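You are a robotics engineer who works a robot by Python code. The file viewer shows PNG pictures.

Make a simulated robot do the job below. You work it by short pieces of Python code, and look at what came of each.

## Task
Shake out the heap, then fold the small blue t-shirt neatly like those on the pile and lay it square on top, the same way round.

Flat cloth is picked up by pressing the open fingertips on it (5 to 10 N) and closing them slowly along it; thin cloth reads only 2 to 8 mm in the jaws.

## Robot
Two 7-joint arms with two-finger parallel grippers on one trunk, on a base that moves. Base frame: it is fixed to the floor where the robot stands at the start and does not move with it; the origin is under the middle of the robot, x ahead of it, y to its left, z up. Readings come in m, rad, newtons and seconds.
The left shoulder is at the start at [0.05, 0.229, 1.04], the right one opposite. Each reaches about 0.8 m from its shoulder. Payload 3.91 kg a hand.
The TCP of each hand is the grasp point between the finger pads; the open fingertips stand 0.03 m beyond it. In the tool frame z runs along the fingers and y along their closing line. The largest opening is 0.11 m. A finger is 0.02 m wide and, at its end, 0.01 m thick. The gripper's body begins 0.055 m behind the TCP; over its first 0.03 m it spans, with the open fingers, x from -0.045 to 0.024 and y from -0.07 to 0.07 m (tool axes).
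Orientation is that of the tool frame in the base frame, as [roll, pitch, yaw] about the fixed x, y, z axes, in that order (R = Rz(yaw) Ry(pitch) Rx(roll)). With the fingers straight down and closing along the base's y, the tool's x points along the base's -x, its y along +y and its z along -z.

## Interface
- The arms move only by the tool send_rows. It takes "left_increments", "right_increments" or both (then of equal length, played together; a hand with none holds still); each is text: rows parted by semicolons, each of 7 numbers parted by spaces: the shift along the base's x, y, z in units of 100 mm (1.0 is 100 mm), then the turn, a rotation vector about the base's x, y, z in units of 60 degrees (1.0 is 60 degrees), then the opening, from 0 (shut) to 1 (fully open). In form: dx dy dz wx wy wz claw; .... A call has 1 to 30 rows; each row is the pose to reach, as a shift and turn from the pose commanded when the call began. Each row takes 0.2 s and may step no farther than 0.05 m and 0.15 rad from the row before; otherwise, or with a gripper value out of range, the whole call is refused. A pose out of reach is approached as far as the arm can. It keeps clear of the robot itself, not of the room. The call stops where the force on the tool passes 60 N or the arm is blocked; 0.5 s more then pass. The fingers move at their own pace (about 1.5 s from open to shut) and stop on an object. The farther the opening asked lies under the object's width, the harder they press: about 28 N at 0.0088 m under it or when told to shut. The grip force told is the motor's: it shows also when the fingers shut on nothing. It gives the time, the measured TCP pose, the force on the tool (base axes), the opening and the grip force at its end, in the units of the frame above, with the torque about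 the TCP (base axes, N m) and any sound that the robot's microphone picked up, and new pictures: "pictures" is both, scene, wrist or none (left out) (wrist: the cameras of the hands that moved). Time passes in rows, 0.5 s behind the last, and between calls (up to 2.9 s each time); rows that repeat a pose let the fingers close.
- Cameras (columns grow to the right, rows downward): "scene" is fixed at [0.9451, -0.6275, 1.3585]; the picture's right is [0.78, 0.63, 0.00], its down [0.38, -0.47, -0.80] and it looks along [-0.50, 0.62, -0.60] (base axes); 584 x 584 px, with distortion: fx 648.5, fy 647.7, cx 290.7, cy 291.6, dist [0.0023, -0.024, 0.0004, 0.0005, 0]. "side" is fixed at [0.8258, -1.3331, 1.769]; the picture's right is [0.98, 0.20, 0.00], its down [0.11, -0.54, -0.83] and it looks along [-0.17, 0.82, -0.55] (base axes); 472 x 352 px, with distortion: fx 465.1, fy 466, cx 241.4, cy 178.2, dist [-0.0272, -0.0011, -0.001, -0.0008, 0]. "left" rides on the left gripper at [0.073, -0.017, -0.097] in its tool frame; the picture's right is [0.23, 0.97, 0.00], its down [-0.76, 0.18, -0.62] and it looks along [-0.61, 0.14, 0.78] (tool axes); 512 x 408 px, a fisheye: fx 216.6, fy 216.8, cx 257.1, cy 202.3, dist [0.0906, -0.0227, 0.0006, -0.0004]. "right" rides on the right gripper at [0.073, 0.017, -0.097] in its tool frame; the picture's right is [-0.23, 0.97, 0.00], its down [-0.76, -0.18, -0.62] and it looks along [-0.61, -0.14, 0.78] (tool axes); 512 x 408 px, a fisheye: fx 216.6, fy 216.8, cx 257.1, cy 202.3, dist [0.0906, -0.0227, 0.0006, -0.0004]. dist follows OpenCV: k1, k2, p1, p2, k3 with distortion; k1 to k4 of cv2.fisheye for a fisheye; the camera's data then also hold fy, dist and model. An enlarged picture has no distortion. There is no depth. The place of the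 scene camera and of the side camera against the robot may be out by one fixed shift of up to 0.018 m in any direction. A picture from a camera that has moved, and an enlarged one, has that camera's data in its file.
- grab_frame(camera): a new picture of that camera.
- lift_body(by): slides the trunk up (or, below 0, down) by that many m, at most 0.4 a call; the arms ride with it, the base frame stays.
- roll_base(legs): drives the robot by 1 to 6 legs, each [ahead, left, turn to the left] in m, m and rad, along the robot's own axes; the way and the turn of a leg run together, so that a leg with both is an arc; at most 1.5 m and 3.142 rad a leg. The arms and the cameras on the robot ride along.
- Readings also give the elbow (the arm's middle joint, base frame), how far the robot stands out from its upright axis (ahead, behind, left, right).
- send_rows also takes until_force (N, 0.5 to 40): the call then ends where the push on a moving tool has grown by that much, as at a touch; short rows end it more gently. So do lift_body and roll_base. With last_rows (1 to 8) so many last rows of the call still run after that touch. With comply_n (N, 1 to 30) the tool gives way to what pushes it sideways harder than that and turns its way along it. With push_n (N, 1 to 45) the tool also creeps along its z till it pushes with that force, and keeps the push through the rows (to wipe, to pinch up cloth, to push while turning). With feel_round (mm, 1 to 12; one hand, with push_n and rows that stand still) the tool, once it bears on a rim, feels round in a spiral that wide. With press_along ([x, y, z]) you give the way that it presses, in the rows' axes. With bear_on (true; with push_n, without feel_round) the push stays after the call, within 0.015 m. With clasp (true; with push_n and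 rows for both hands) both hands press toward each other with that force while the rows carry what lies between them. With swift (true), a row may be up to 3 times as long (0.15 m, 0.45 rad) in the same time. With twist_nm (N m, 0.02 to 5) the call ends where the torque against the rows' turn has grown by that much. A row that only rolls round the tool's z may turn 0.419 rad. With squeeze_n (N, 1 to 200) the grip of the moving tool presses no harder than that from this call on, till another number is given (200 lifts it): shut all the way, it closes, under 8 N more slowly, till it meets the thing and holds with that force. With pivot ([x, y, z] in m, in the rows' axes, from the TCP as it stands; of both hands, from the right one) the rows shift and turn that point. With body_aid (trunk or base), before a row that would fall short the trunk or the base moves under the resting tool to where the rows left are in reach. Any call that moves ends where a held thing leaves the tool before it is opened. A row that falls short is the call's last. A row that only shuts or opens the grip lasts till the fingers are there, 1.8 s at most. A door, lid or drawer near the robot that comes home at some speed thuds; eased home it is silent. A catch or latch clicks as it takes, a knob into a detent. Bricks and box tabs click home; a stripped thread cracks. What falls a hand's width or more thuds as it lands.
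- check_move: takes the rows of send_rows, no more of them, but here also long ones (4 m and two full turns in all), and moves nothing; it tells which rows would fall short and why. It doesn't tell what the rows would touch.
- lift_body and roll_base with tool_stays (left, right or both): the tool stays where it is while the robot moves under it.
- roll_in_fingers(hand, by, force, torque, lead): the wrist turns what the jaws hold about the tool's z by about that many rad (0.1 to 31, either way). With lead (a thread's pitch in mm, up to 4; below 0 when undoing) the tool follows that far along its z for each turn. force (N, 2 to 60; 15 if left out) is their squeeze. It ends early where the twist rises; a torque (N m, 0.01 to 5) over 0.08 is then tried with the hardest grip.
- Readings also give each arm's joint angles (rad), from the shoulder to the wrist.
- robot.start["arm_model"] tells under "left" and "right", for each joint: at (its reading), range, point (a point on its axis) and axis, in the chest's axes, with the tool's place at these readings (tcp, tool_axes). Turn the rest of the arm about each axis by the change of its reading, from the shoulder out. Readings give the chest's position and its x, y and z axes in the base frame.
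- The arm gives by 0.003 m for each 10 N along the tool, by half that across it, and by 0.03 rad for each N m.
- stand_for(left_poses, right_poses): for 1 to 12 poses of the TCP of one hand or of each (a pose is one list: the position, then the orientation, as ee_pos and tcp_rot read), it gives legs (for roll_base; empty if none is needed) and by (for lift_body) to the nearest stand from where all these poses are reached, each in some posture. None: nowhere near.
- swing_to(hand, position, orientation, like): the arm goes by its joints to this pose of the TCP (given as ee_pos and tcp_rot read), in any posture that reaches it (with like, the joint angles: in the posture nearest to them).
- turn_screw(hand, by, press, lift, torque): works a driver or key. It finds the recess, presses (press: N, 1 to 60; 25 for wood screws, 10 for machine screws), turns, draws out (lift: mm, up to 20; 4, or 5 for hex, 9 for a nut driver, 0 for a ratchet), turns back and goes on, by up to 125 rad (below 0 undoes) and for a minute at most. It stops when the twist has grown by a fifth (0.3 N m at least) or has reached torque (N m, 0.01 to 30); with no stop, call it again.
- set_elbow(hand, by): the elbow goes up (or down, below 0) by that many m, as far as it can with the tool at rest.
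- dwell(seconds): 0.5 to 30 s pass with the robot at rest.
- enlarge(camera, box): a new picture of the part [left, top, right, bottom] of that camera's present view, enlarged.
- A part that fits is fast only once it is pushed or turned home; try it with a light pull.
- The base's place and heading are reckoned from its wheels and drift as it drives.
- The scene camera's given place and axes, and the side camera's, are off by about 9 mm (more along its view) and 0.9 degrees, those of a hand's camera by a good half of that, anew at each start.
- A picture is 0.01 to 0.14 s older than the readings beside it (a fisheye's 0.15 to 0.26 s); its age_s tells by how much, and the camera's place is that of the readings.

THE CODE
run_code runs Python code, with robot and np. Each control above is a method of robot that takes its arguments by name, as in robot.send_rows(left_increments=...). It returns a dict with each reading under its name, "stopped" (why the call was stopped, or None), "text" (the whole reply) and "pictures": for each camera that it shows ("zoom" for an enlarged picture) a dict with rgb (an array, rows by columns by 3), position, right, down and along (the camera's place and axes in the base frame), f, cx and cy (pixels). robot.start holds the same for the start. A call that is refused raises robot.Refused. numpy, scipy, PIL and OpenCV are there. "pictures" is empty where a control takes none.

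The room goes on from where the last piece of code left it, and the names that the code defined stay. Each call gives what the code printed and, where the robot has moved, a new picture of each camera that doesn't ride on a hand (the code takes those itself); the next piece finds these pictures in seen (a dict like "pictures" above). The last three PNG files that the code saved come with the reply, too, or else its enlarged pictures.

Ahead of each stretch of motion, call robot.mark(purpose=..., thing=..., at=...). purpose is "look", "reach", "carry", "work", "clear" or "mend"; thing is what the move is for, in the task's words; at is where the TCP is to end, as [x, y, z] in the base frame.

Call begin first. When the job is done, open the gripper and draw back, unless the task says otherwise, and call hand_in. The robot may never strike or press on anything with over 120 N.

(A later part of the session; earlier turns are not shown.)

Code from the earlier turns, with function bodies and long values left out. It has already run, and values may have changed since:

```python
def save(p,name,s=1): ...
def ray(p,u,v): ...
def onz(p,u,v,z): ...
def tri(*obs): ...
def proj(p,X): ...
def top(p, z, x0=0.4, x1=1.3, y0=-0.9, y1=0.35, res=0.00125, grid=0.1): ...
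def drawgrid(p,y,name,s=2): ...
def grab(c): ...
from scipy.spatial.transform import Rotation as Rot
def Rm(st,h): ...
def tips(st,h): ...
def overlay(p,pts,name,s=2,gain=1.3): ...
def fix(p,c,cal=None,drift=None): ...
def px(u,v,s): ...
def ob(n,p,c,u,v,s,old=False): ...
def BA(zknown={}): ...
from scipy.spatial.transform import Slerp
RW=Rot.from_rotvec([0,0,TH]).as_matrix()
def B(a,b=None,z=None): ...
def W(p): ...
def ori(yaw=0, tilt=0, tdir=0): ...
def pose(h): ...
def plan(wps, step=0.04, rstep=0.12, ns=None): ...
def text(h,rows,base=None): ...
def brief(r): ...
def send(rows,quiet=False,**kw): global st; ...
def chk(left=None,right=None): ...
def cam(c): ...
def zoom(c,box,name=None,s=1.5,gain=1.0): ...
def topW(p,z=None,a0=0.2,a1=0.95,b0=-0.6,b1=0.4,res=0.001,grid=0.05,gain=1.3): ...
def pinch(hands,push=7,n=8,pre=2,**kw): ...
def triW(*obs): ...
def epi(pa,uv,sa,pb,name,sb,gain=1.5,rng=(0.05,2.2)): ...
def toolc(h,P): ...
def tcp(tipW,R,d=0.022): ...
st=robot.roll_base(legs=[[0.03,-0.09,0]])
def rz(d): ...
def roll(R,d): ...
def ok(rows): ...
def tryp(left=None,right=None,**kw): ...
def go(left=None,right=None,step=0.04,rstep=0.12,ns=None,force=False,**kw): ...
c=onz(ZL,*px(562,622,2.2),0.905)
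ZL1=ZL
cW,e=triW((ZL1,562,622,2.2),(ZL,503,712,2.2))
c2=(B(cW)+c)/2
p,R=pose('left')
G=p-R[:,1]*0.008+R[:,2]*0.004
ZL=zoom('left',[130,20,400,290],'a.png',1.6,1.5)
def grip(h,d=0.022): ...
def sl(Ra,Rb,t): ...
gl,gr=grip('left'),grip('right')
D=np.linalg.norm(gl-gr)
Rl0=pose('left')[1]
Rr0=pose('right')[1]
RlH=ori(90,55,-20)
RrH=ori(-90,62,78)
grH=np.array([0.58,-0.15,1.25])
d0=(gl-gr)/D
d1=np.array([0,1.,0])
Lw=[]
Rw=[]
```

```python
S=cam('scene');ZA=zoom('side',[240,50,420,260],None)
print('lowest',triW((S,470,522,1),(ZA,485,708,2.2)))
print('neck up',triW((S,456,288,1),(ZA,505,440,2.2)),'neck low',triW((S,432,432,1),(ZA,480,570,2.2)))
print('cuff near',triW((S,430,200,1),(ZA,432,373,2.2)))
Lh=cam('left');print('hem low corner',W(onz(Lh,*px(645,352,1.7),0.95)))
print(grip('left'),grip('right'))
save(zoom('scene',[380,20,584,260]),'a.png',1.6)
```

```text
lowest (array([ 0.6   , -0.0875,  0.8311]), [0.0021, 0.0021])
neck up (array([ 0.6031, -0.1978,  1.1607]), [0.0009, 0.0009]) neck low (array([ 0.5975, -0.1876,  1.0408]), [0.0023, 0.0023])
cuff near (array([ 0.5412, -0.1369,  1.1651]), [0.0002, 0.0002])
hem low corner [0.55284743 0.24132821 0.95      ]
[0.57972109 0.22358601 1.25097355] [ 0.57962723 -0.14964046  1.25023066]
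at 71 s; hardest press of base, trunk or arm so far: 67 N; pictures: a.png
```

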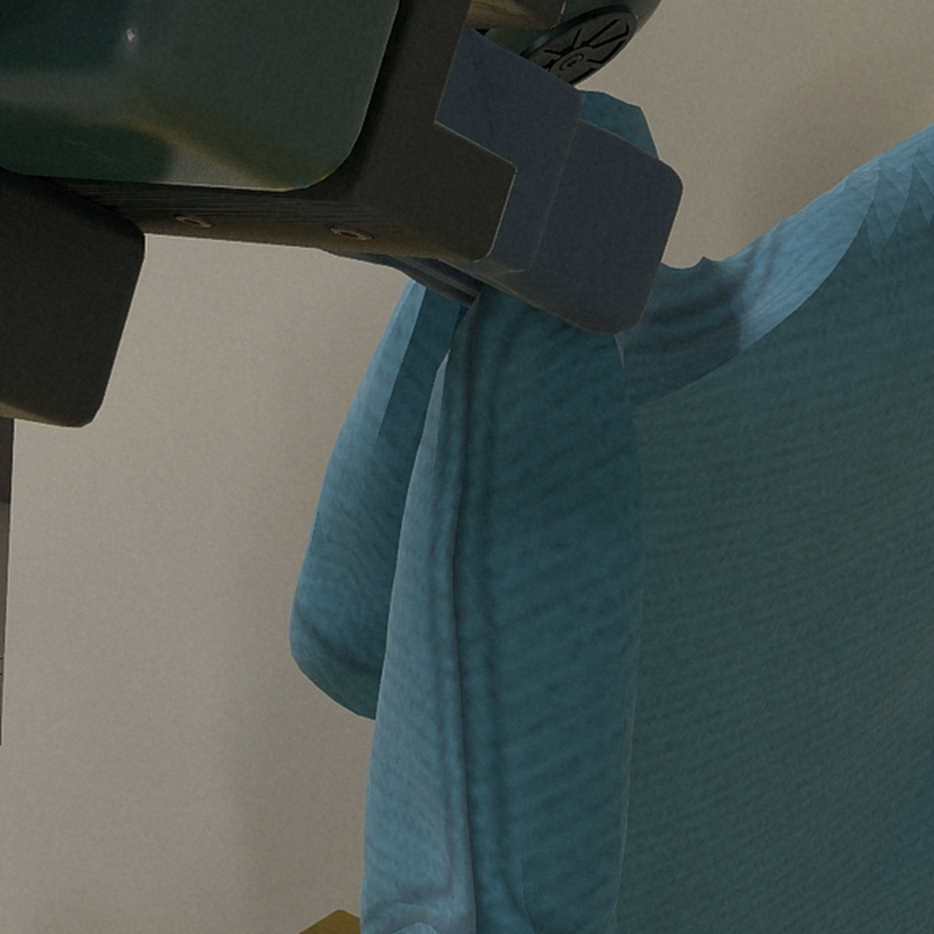

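```python
bl,br=0.228,-0.150
lay=[ # a, z, left ori, right ori
 (0.72,1.20,ori(90,68,-8),ori(-90,68,52)),
 (0.66,1.12,ori(90,60,-8),ori(-82,64,60)),
 (0.50,0.98,ori(90,38,-15),ori(-50,55,80)),
 (0.37,0.885,ori(90,15,-30),ori(-15,48,90)),
 (0.305,0.83,ori(90,6,-60),ori(0,45,90)),
 (0.285,0.775,ori(90,6,-60),ori(0,45,90))]
Lw=[(tcp((a,bl,z),Ra),Ra,0) for a,z,Ra,Rb in lay];Rw=[(tcp((a,br,z),Rb),Rb,0) for a,z,Ra,Rb in lay]
o,t,rows=tryp(Lw,Rw);print(len(rows['left']),t)
```

```text
25 every row is in reach
at 71 s; hardest press of base, trunk or arm so far: 67 N; pictures: scene, side
```

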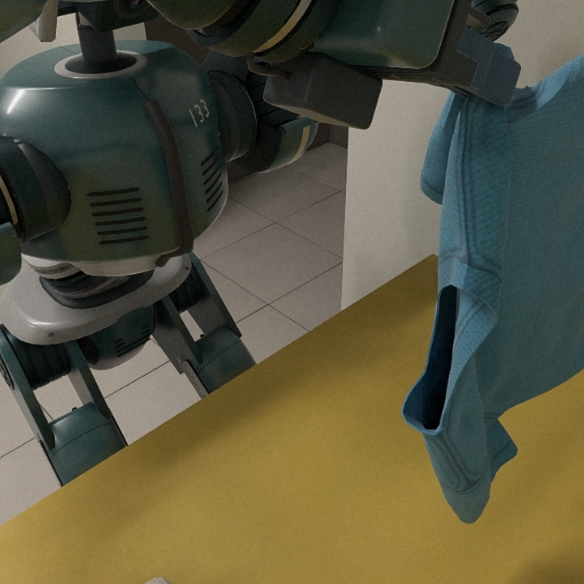

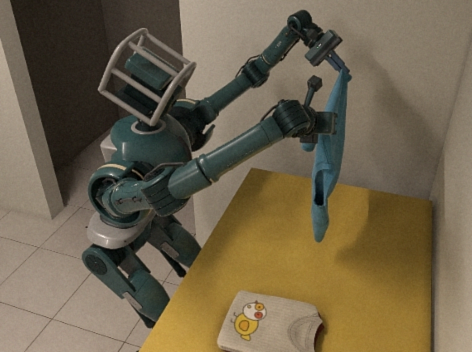

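```python
robot.mark(purpose='work',thing='shake out the t-shirt',at=list(st['left_ee_pos']))
seq=[(0.0,0,0.05),(0.03,0,-0.04),(0.0,0,0.06),(0.03,0,-0.04),(0.02,0,0.0),(0.02,0,0.0)]
rows={}
for h in('left','right'):
    p,R=pose(h);rows[h]=[(p+RW@np.array(d),R,0) for d in seq]
print(ok(rows));send(rows,swift=True)
robot.mark(purpose='work',thing='lay the t-shirt flat, face down',at=Rw[-1][0].tolist())
go(left=Lw[:4],right=Rw[:4],step=0.03)
save(cam('left'),'l.png',1.7);save(cam('right'),'r.png',1.7)
```

```text
(True, 'every row is in reach')
t=73.2 stopped=None
 left W[0.5831 0.229  1.2627] gap 0.0025 grip 27.6 F[0.0, -0.3, -0.3] elbowW[0.25 0.37 1.15] q[ 2.11  0.92 -1.23  1.32 -1.54  1.44 -1.07]
 right W[ 0.5958 -0.1688  1.2604] gap 0.0027 grip 27.8 F[-3.4, 1.9, -3.6] elbowW[ 0.32 -0.43  1.2 ] q[ 2.17  0.44 -1.62  0.86 -0.49  1.31 -0.99]
 chest [ 0.033 -0.09   1.039]
left joints allow a turn about the tool's z of: [1.92, -4.014]
right joints allow a turn about the tool's z of: [4.363, -2.094]
hardest press of base, trunk or arm so far: 67 N
stops so far: 1
t=78.6 stopped=None
 left W[0.3649 0.2311 0.9066] gap 0.0025 grip 28.3 F[0.0, -0.5, 0.0] elbowW[0.1  0.45 1.04] q[ 1.65  1.59 -1.44  2.36 -1.49  1.47 -0.8 ]
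 right W[ 0.3697 -0.1668  0.8999] gap 0.0025 grip 27.9 F[-2.4, 1.6, -2.5] elbowW[ 0.25 -0.58  1.07] q[ 1.8   1.05 -1.87  2.29 -1.12  0.66 -1.9 ]
 chest [ 0.033 -0.09   1.04 ]
left joints allow a turn about the tool's z of: [2.094, -3.665]
right joints allow a turn about the tool's z of: [5.585, -1.222]
hardest press of base, trunk or arm so far: 67 N
stops so far: 1
at 79 s; hardest press of base, trunk or arm so far: 67 N; pictures: scene, side, l.png, r.png
```

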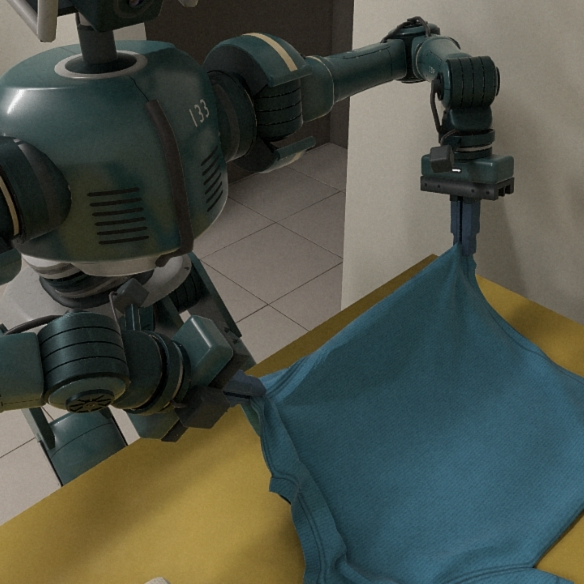

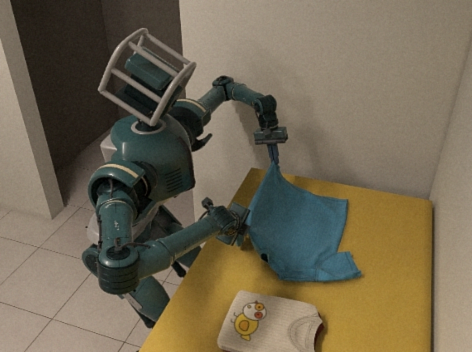

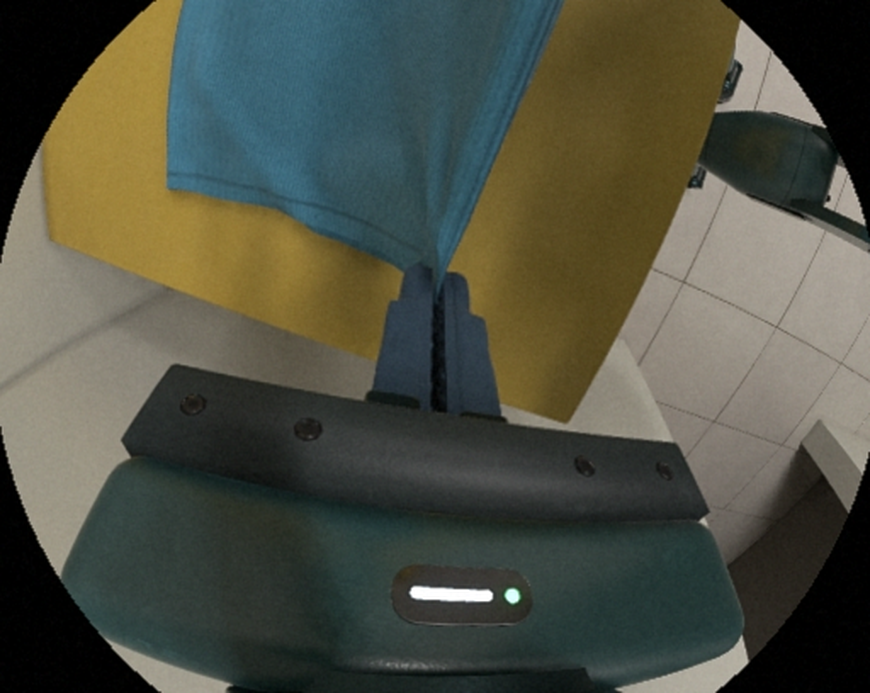

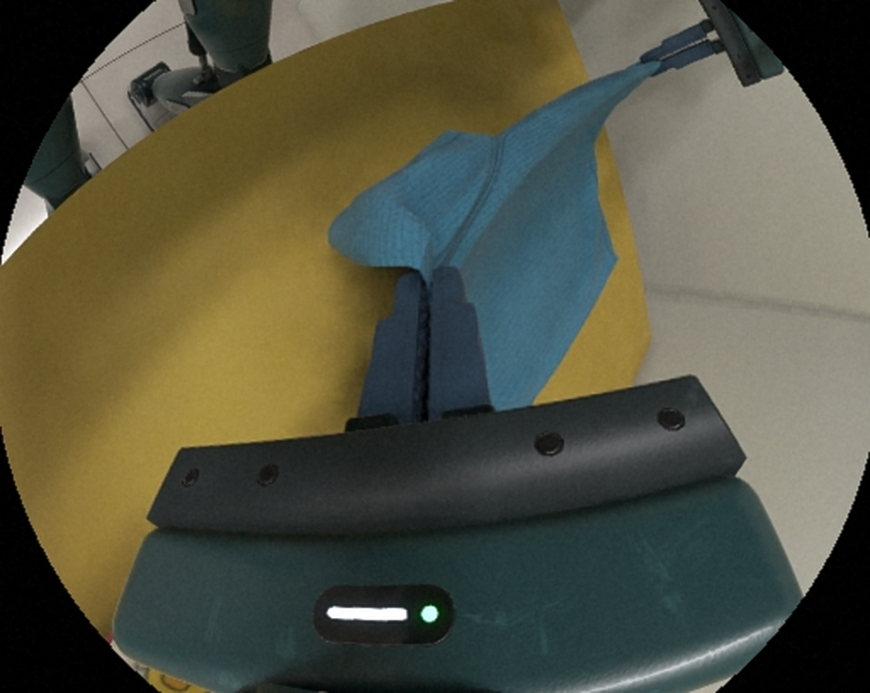

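```python
ZR=zoom('right',[170,50,330,190],'a.png',1.8,1.5)
ZS=zoom('scene',[200,240,420,480],'b.png',1.6,1.6)
save(topW(cam('side'),None,0.2,0.85,-0.35,0.35,0.0008),'c.png')
print(W(ZR['position']))
for uv in[(160,480),(300,300),(520,160)]:
    for z in(0.85,0.82,0.79): print(uv,W(onz(ZR,*px(*uv,1.8),z)).round(3))
```

```text
[ 0.30550155 -0.21552913  0.9922604 ]
(160, 480) [ 0.319 -0.146  0.85 ]
(160, 480) [ 0.321 -0.132  0.82 ]
(160, 480) [ 0.324 -0.117  0.79 ]
(300, 300) [ 0.311 -0.112  0.85 ]
(300, 300) [ 0.312 -0.09   0.82 ]
(300, 300) [ 0.314 -0.068  0.79 ]
(520, 160) [ 0.313 -0.06   0.85 ]
(520, 160) [ 0.315 -0.027  0.82 ]
(520, 160) [0.317 0.006 0.79 ]
at 80 s; hardest press of base, trunk or arm so far: 67 N; pictures: a.png, b.png, c.png
```

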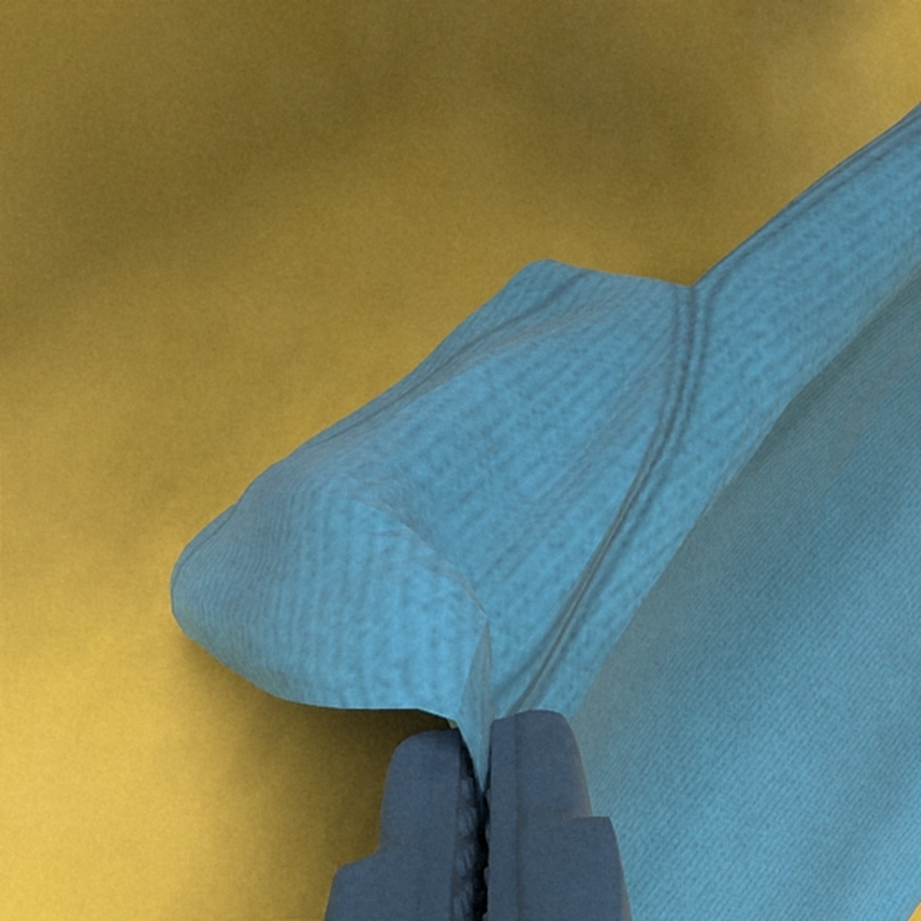

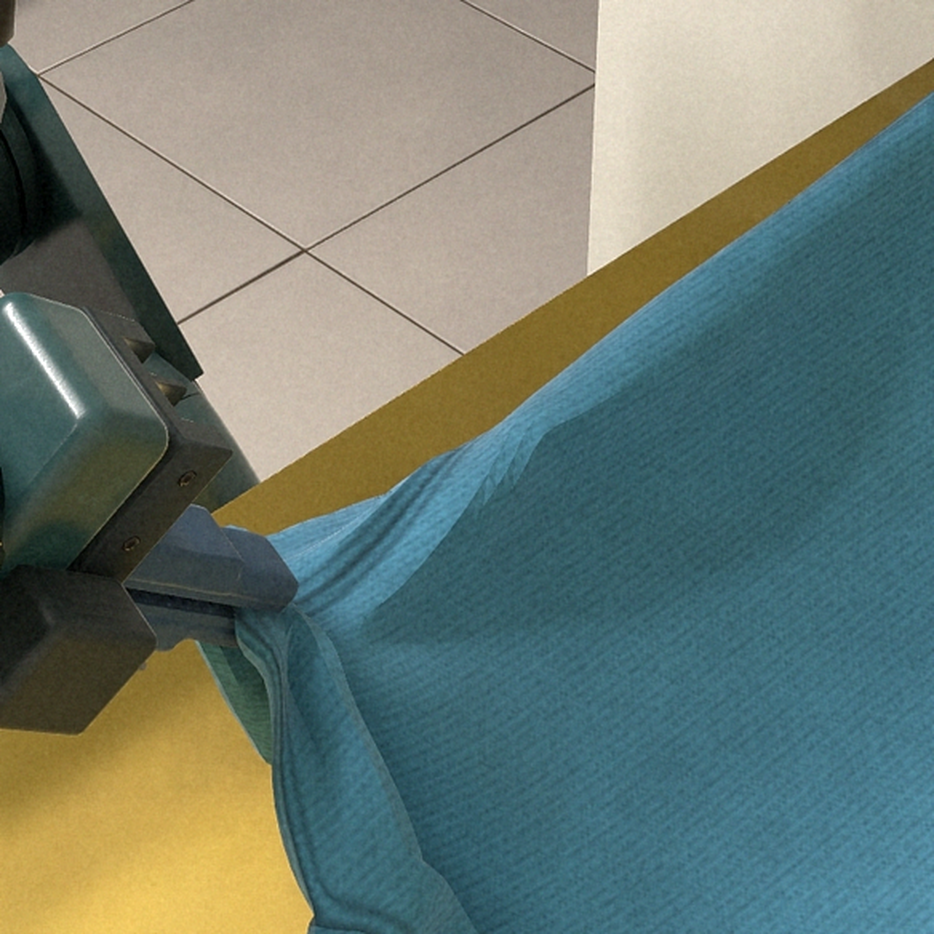

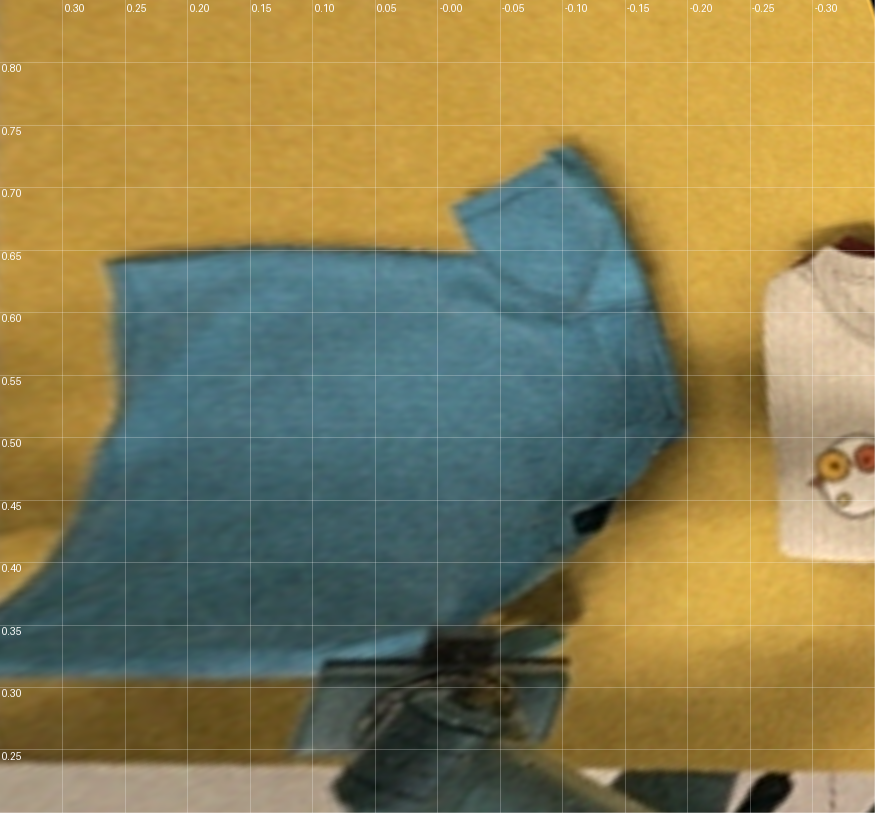

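```python
Ra=ori(90,6,-60);Rb=ori(-35,47,90)
go(left=[(tcp((0.335,0.229,0.835),ori(90,10,-45)),ori(90,10,-45),0),(tcp((0.308,0.230,0.785),Ra),Ra,0)],
   right=[(tcp((0.35,-0.15,0.862),ori(-25,48,90)),ori(-25,48,90),0),(tcp((0.332,-0.15,0.845),Rb),Rb,0)],step=0.025)
ZT=zoom('side',[225,170,375,295],'a.png',2.2,1.5)
save(topW(ZT,None,0.2,0.8,-0.3,0.35,0.0006),'b.png')
save(cam('right'),'r.png',2)
```

```text
t=81.5 stopped=None
 left W[0.3067 0.232  0.8069] gap 0.0025 grip 28.2 F[-0.3, 0.2, -0.2] elbowW[0.08 0.45 1.04] q[ 1.42  1.66 -1.62  2.45 -1.69  1.32 -0.77]
 right W[ 0.3321 -0.1658  0.8599] gap 0.0025 grip 27.5 F[-2.3, 1.4, -2.7] elbowW[ 0.24 -0.58  1.07] q[ 1.79  1.07 -2.03  2.41 -1.36  0.53 -1.42]
 chest [ 0.033 -0.09   1.04 ]
left joints allow a turn about the tool's z of: [2.094, -3.665]
right joints allow a turn about the tool's z of: [4.887, -1.571]
hardest press of base, trunk or arm so far: 67 N
stops so far: 1
at 82 s; hardest press of base, trunk or arm so far: 67 N; pictures: scene, side, a.png, b.png, r.png
```

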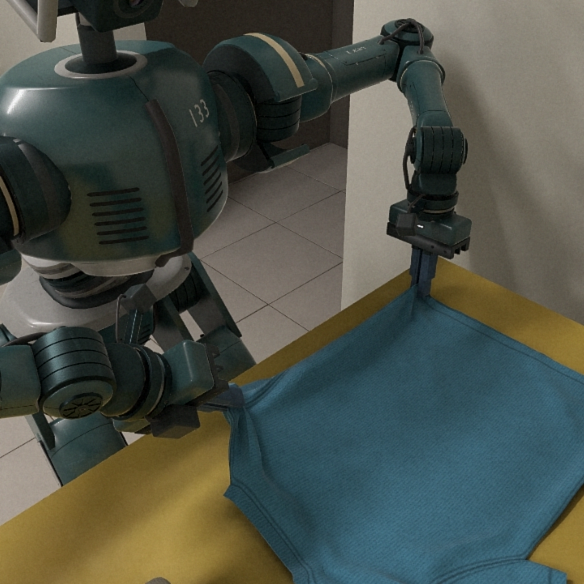

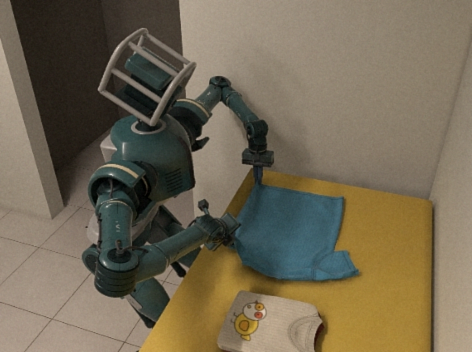

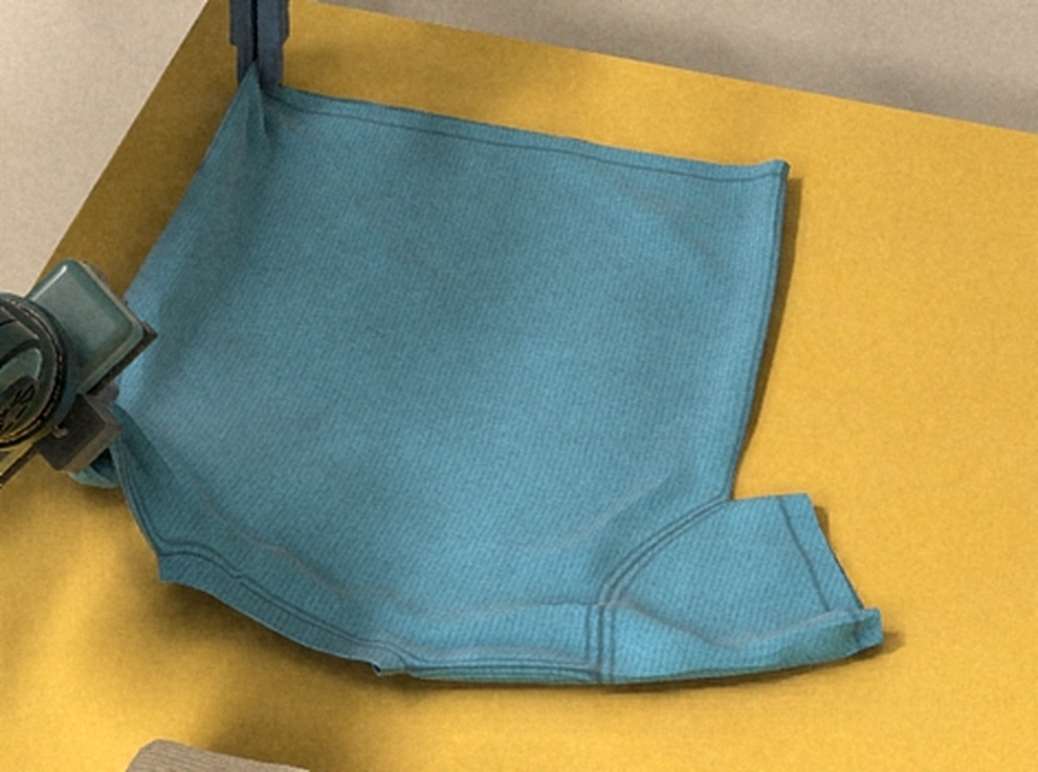

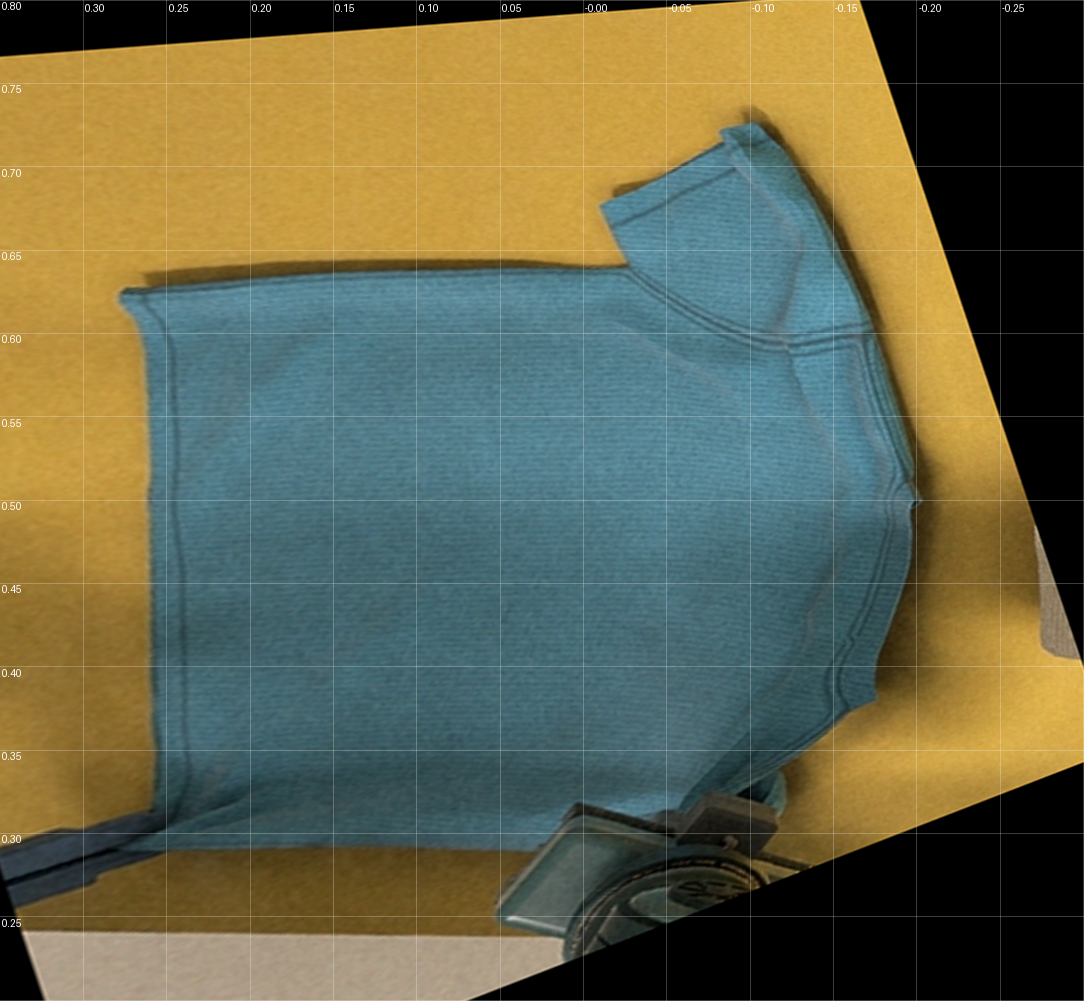

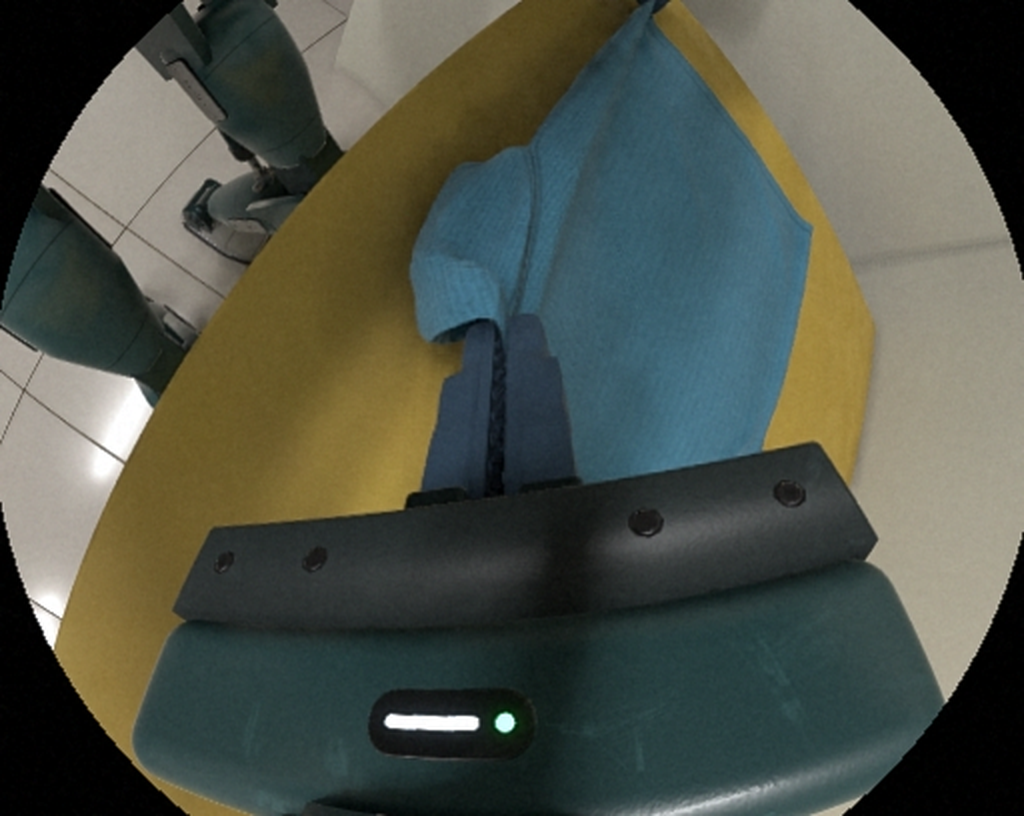

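```python
def wp(a,b,z,R,o=0,d=0.022): return (tcp((a,b,z),R,d),R,o)
Lw=[wp(0.322,0.231,0.818,ori(90,4,-90)),wp(0.372,0.232,0.822,ori(90,18,180)),wp(0.424,0.232,0.780,ori(90,38,180))]
Rw=[wp(0.345,-0.148,0.885,ori(-65,47,90)),wp(0.378,-0.151,0.835,ori(-85,46,90)),wp(0.408,-0.152,0.782,ori(-95,45,90))]
print(tryp(Lw,Rw)[1])
robot.mark(purpose='work',thing='fold the near side of the t-shirt',at=Rw[-1][0].tolist())
go(left=Lw,right=Rw,step=0.018)
ZT=zoom('side',[225,170,375,295],'a.png',2.2,1.5)
ZS=zoom('scene',[170,260,500,584],'b.png',1.7,1.6)
save(cam('right'),'r.png',2)
```

```text
every row is in reach
t=85.3 stopped=None
 left W[0.4376 0.2323 0.7973] gap 0.0025 grip 28.4 F[-0.1, -0.2, -0.3] elbowW[0.3  0.36 1.02] q[ 1.5   0.88 -1.76  1.42 -1.24  1.9  -1.01]
 right W[ 0.4081 -0.1678  0.7978] gap 0.0025 grip 27.7 F[-2.1, 1.4, -0.7] elbowW[ 0.29 -0.55  1.06] q[ 1.72  0.88 -2.13  2.08 -1.1   0.47 -0.74]
 chest [ 0.033 -0.09   1.039]
left joints allow a turn about the tool's z of: [1.92, -4.189]
right joints allow a turn about the tool's z of: [4.538, -2.443]
hardest press of base, trunk or arm so far: 67 N
stops so far: 1
at 85 s; hardest press of base, trunk or arm so far: 67 N; pictures: scene, side, a.png, b.png, r.png
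```

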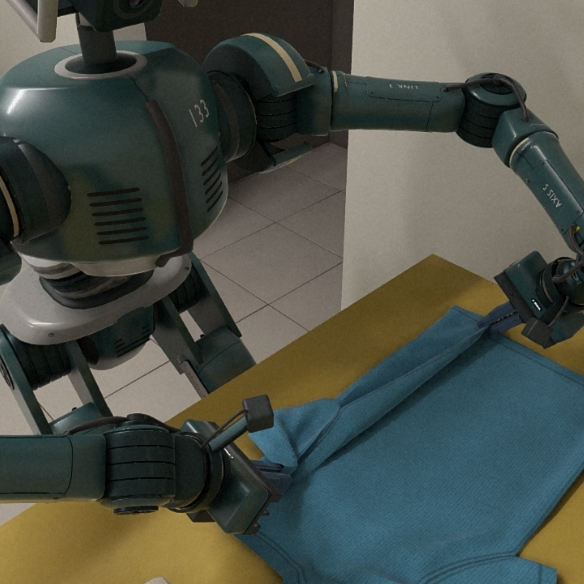

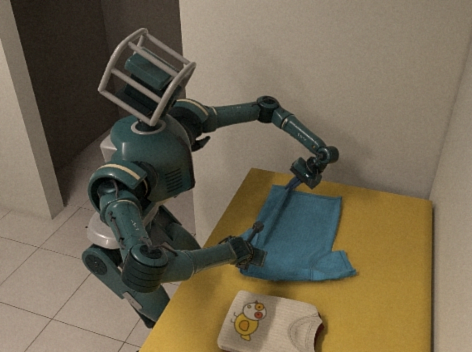

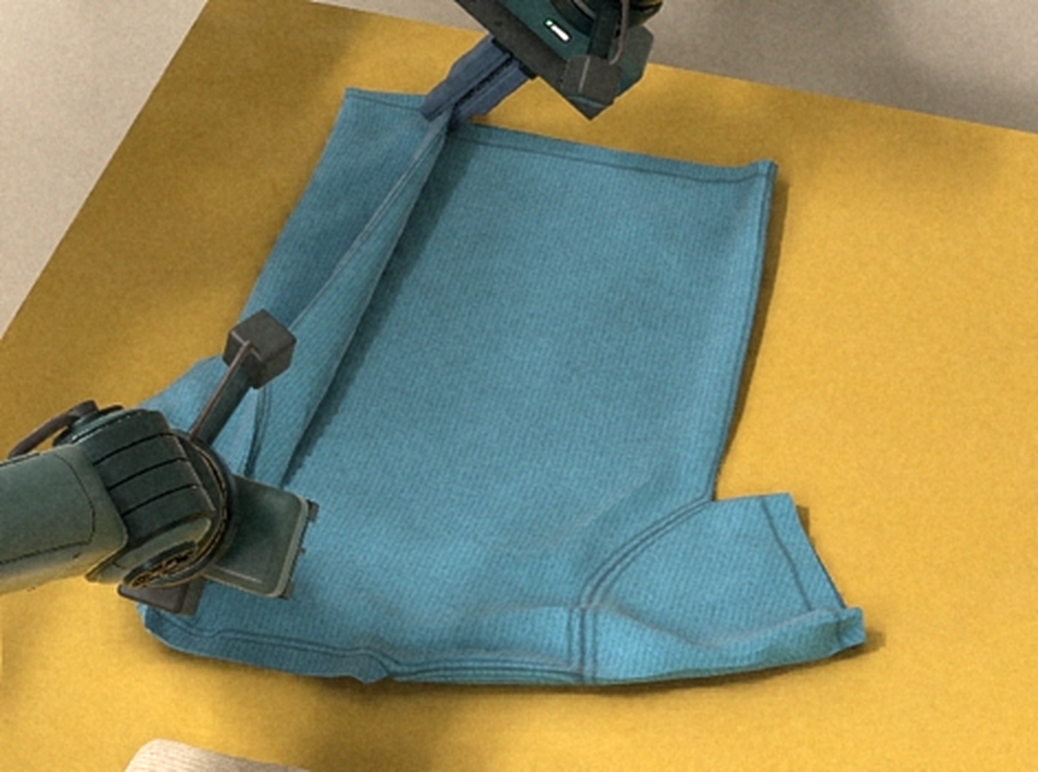

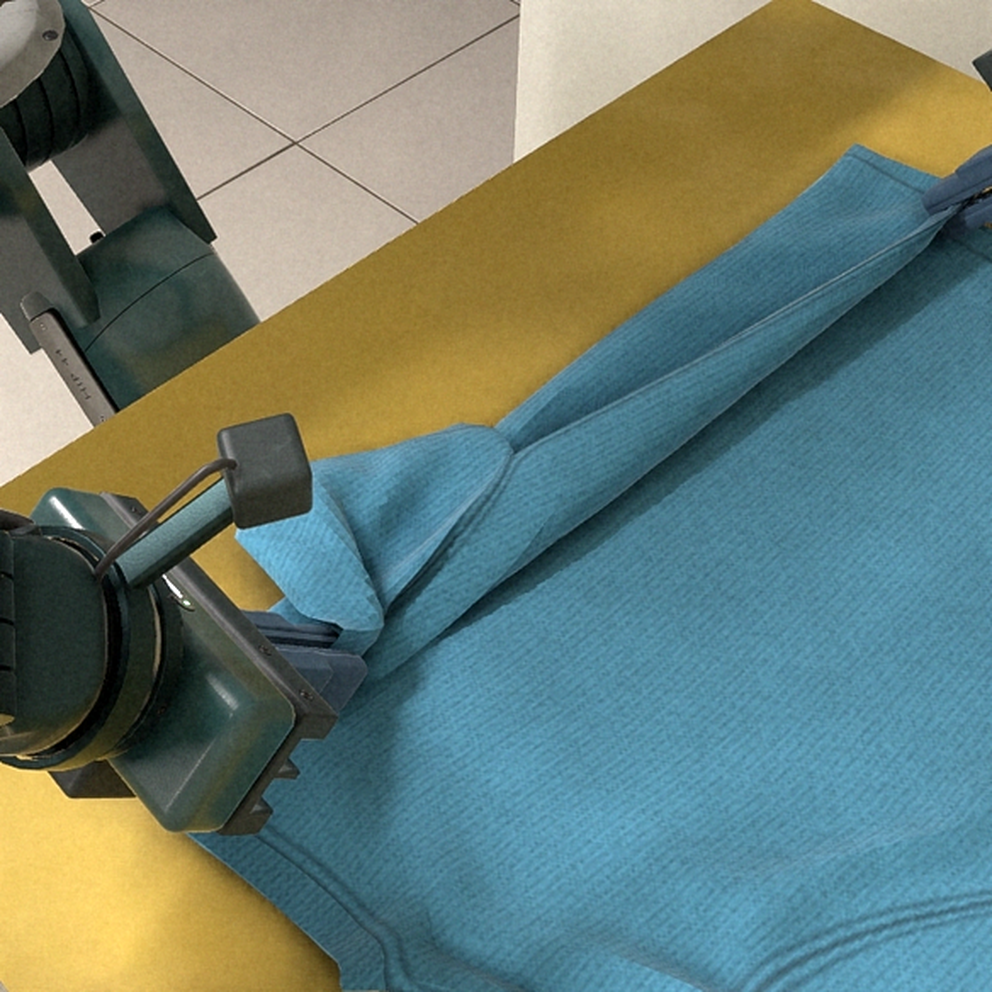

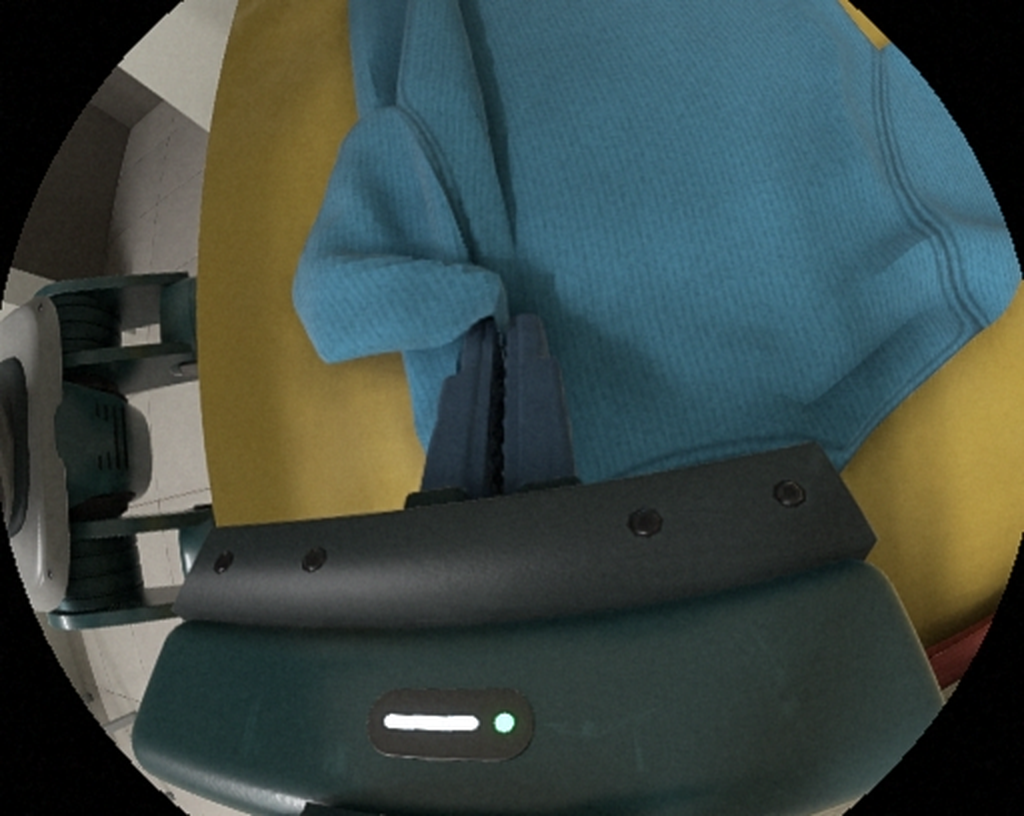

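```python
ZR=zoom('right',[120,20,300,220],'a.png',2,1.5)
save(topW(ZT,0.757,0.2,0.8,-0.3,0.35,0.0006),'b.png')
save(topW(ZS,0.757,0.2,0.8,-0.3,0.35,0.0006),'c.png')
```

```text
at 85 s; hardest press of base, trunk or arm so far: 67 N; pictures: a.png, b.png, c.png
```

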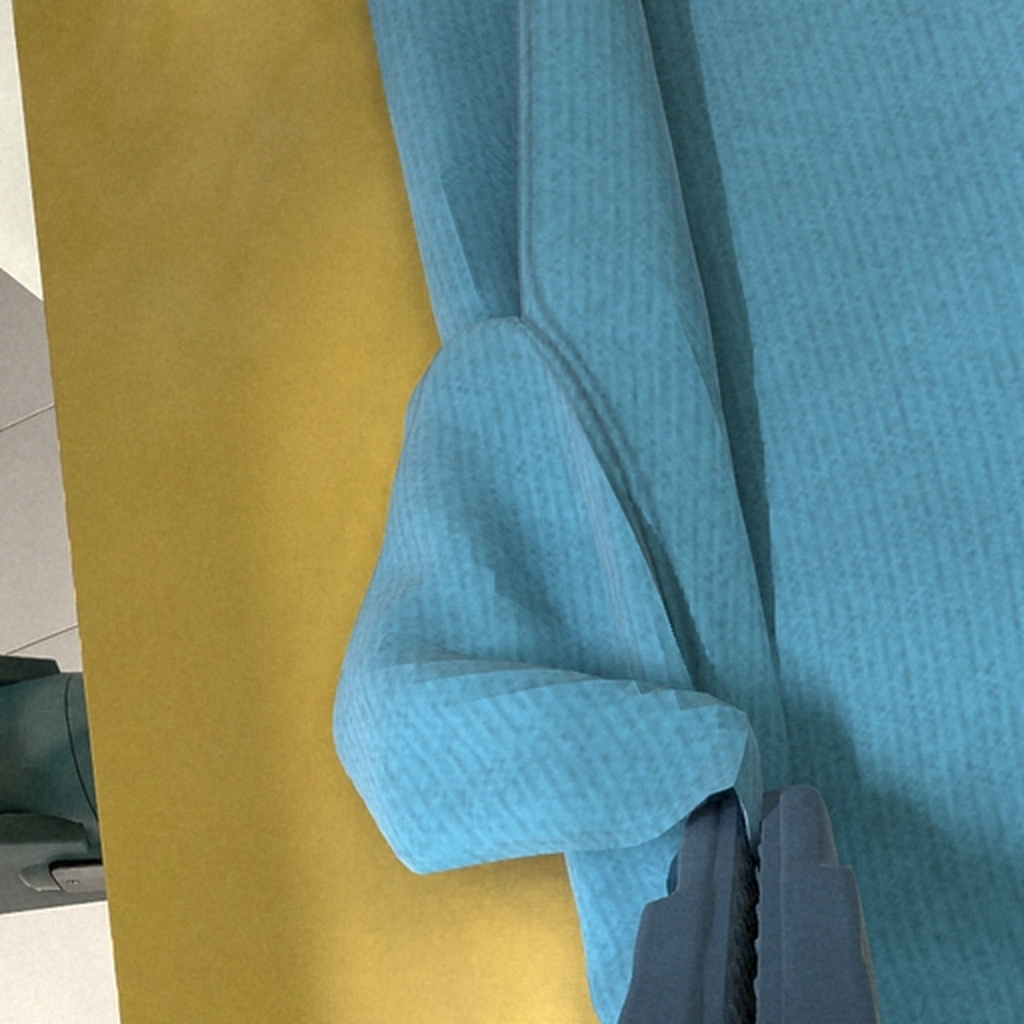

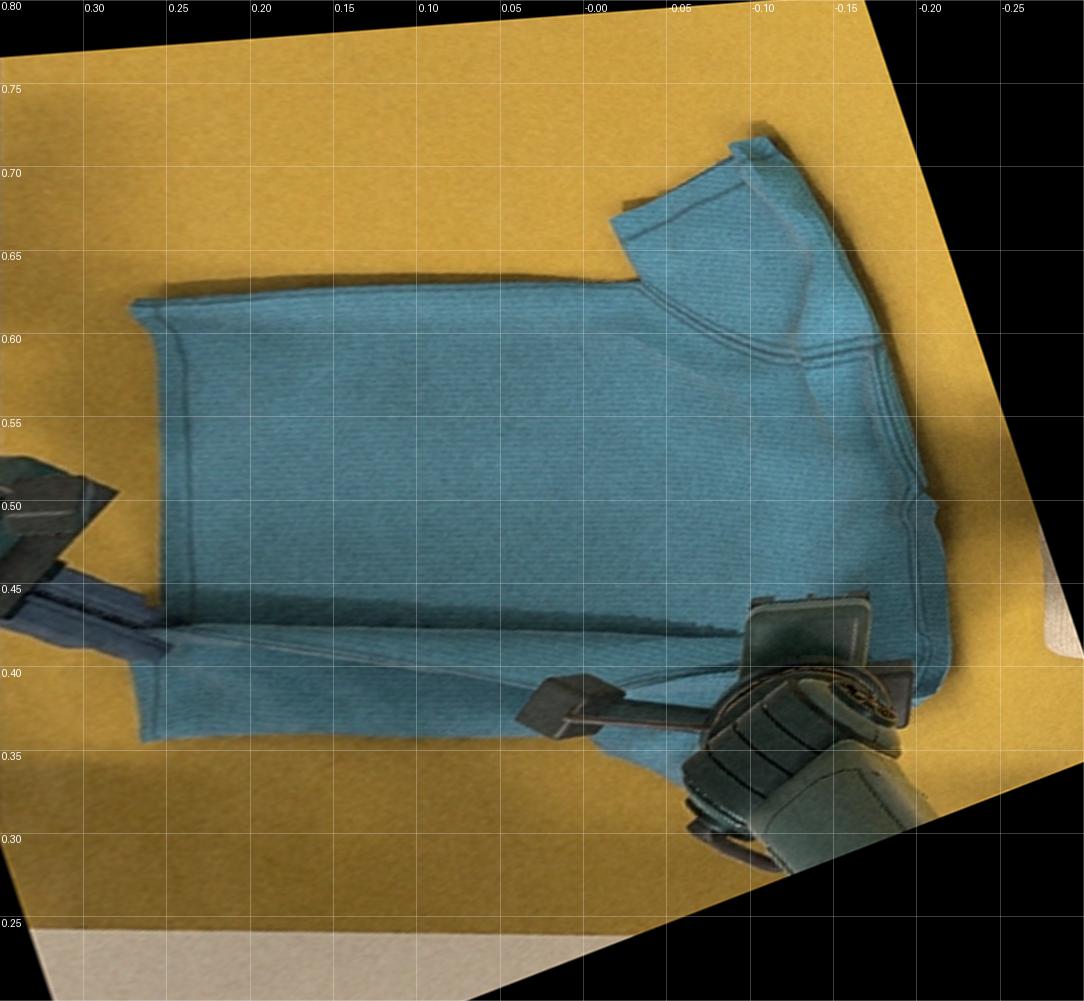

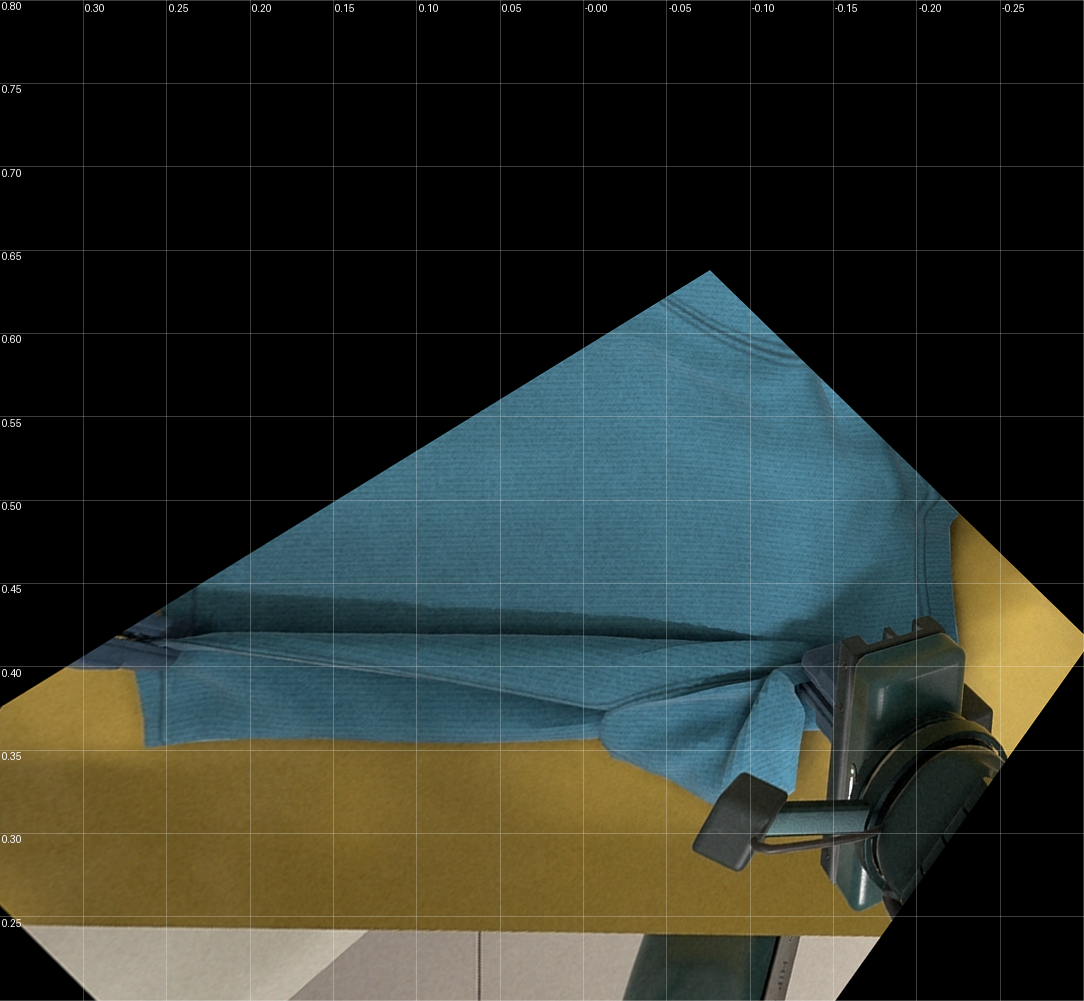

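```python
p,R=pose('right');Rv=ori(-110)
path=[(p,R,.2),(p-R[:,2]*0.035+[0,0,0.008],R,.25),(B(0.365,-0.16,0.875),ori(-102,22,90),.35),(B(0.325,-0.065,0.87),Rv,.42)]
print(tryp(right=path+[(B(0.325,-0.065,0.78),Rv,.42)])[1])
robot.mark(purpose='reach',thing='near sleeve of the t-shirt',at=B(0.325,-0.065,0.785).tolist())
go(right=path,step=0.03)
ZR=zoom('right',[130,30,390,280],'a.png',2,1.5)
ZS=zoom('scene',[190,330,400,560],'b.png',1.7,1.6)
```

```text
every row is in reach
t=88.2 stopped=None
 left W[0.4377 0.2318 0.7976] gap 0.0025 grip 28.0 F[0.0, 0.1, -0.6] elbowW[0.3  0.36 1.02] q[ 1.5   0.88 -1.76  1.42 -1.24  1.9  -1.01]
 right W[ 0.3245 -0.0647  0.8704] gap 0.0465 grip 0.0 F[0.3, -0.1, 0.3] elbowW[ 0.33 -0.31  1.23] q[ 2.26  0.03 -2.05  2.04 -1.03  0.94  0.44]
 chest [ 0.033 -0.09   1.039]
right joints allow a turn about the tool's z of: [2.618, -3.491]
hardest press of base, trunk or arm so far: 67 N
stops so far: 1
at 88 s; hardest press of base, trunk or arm so far: 67 N; pictures: scene, side, a.png, b.png
```

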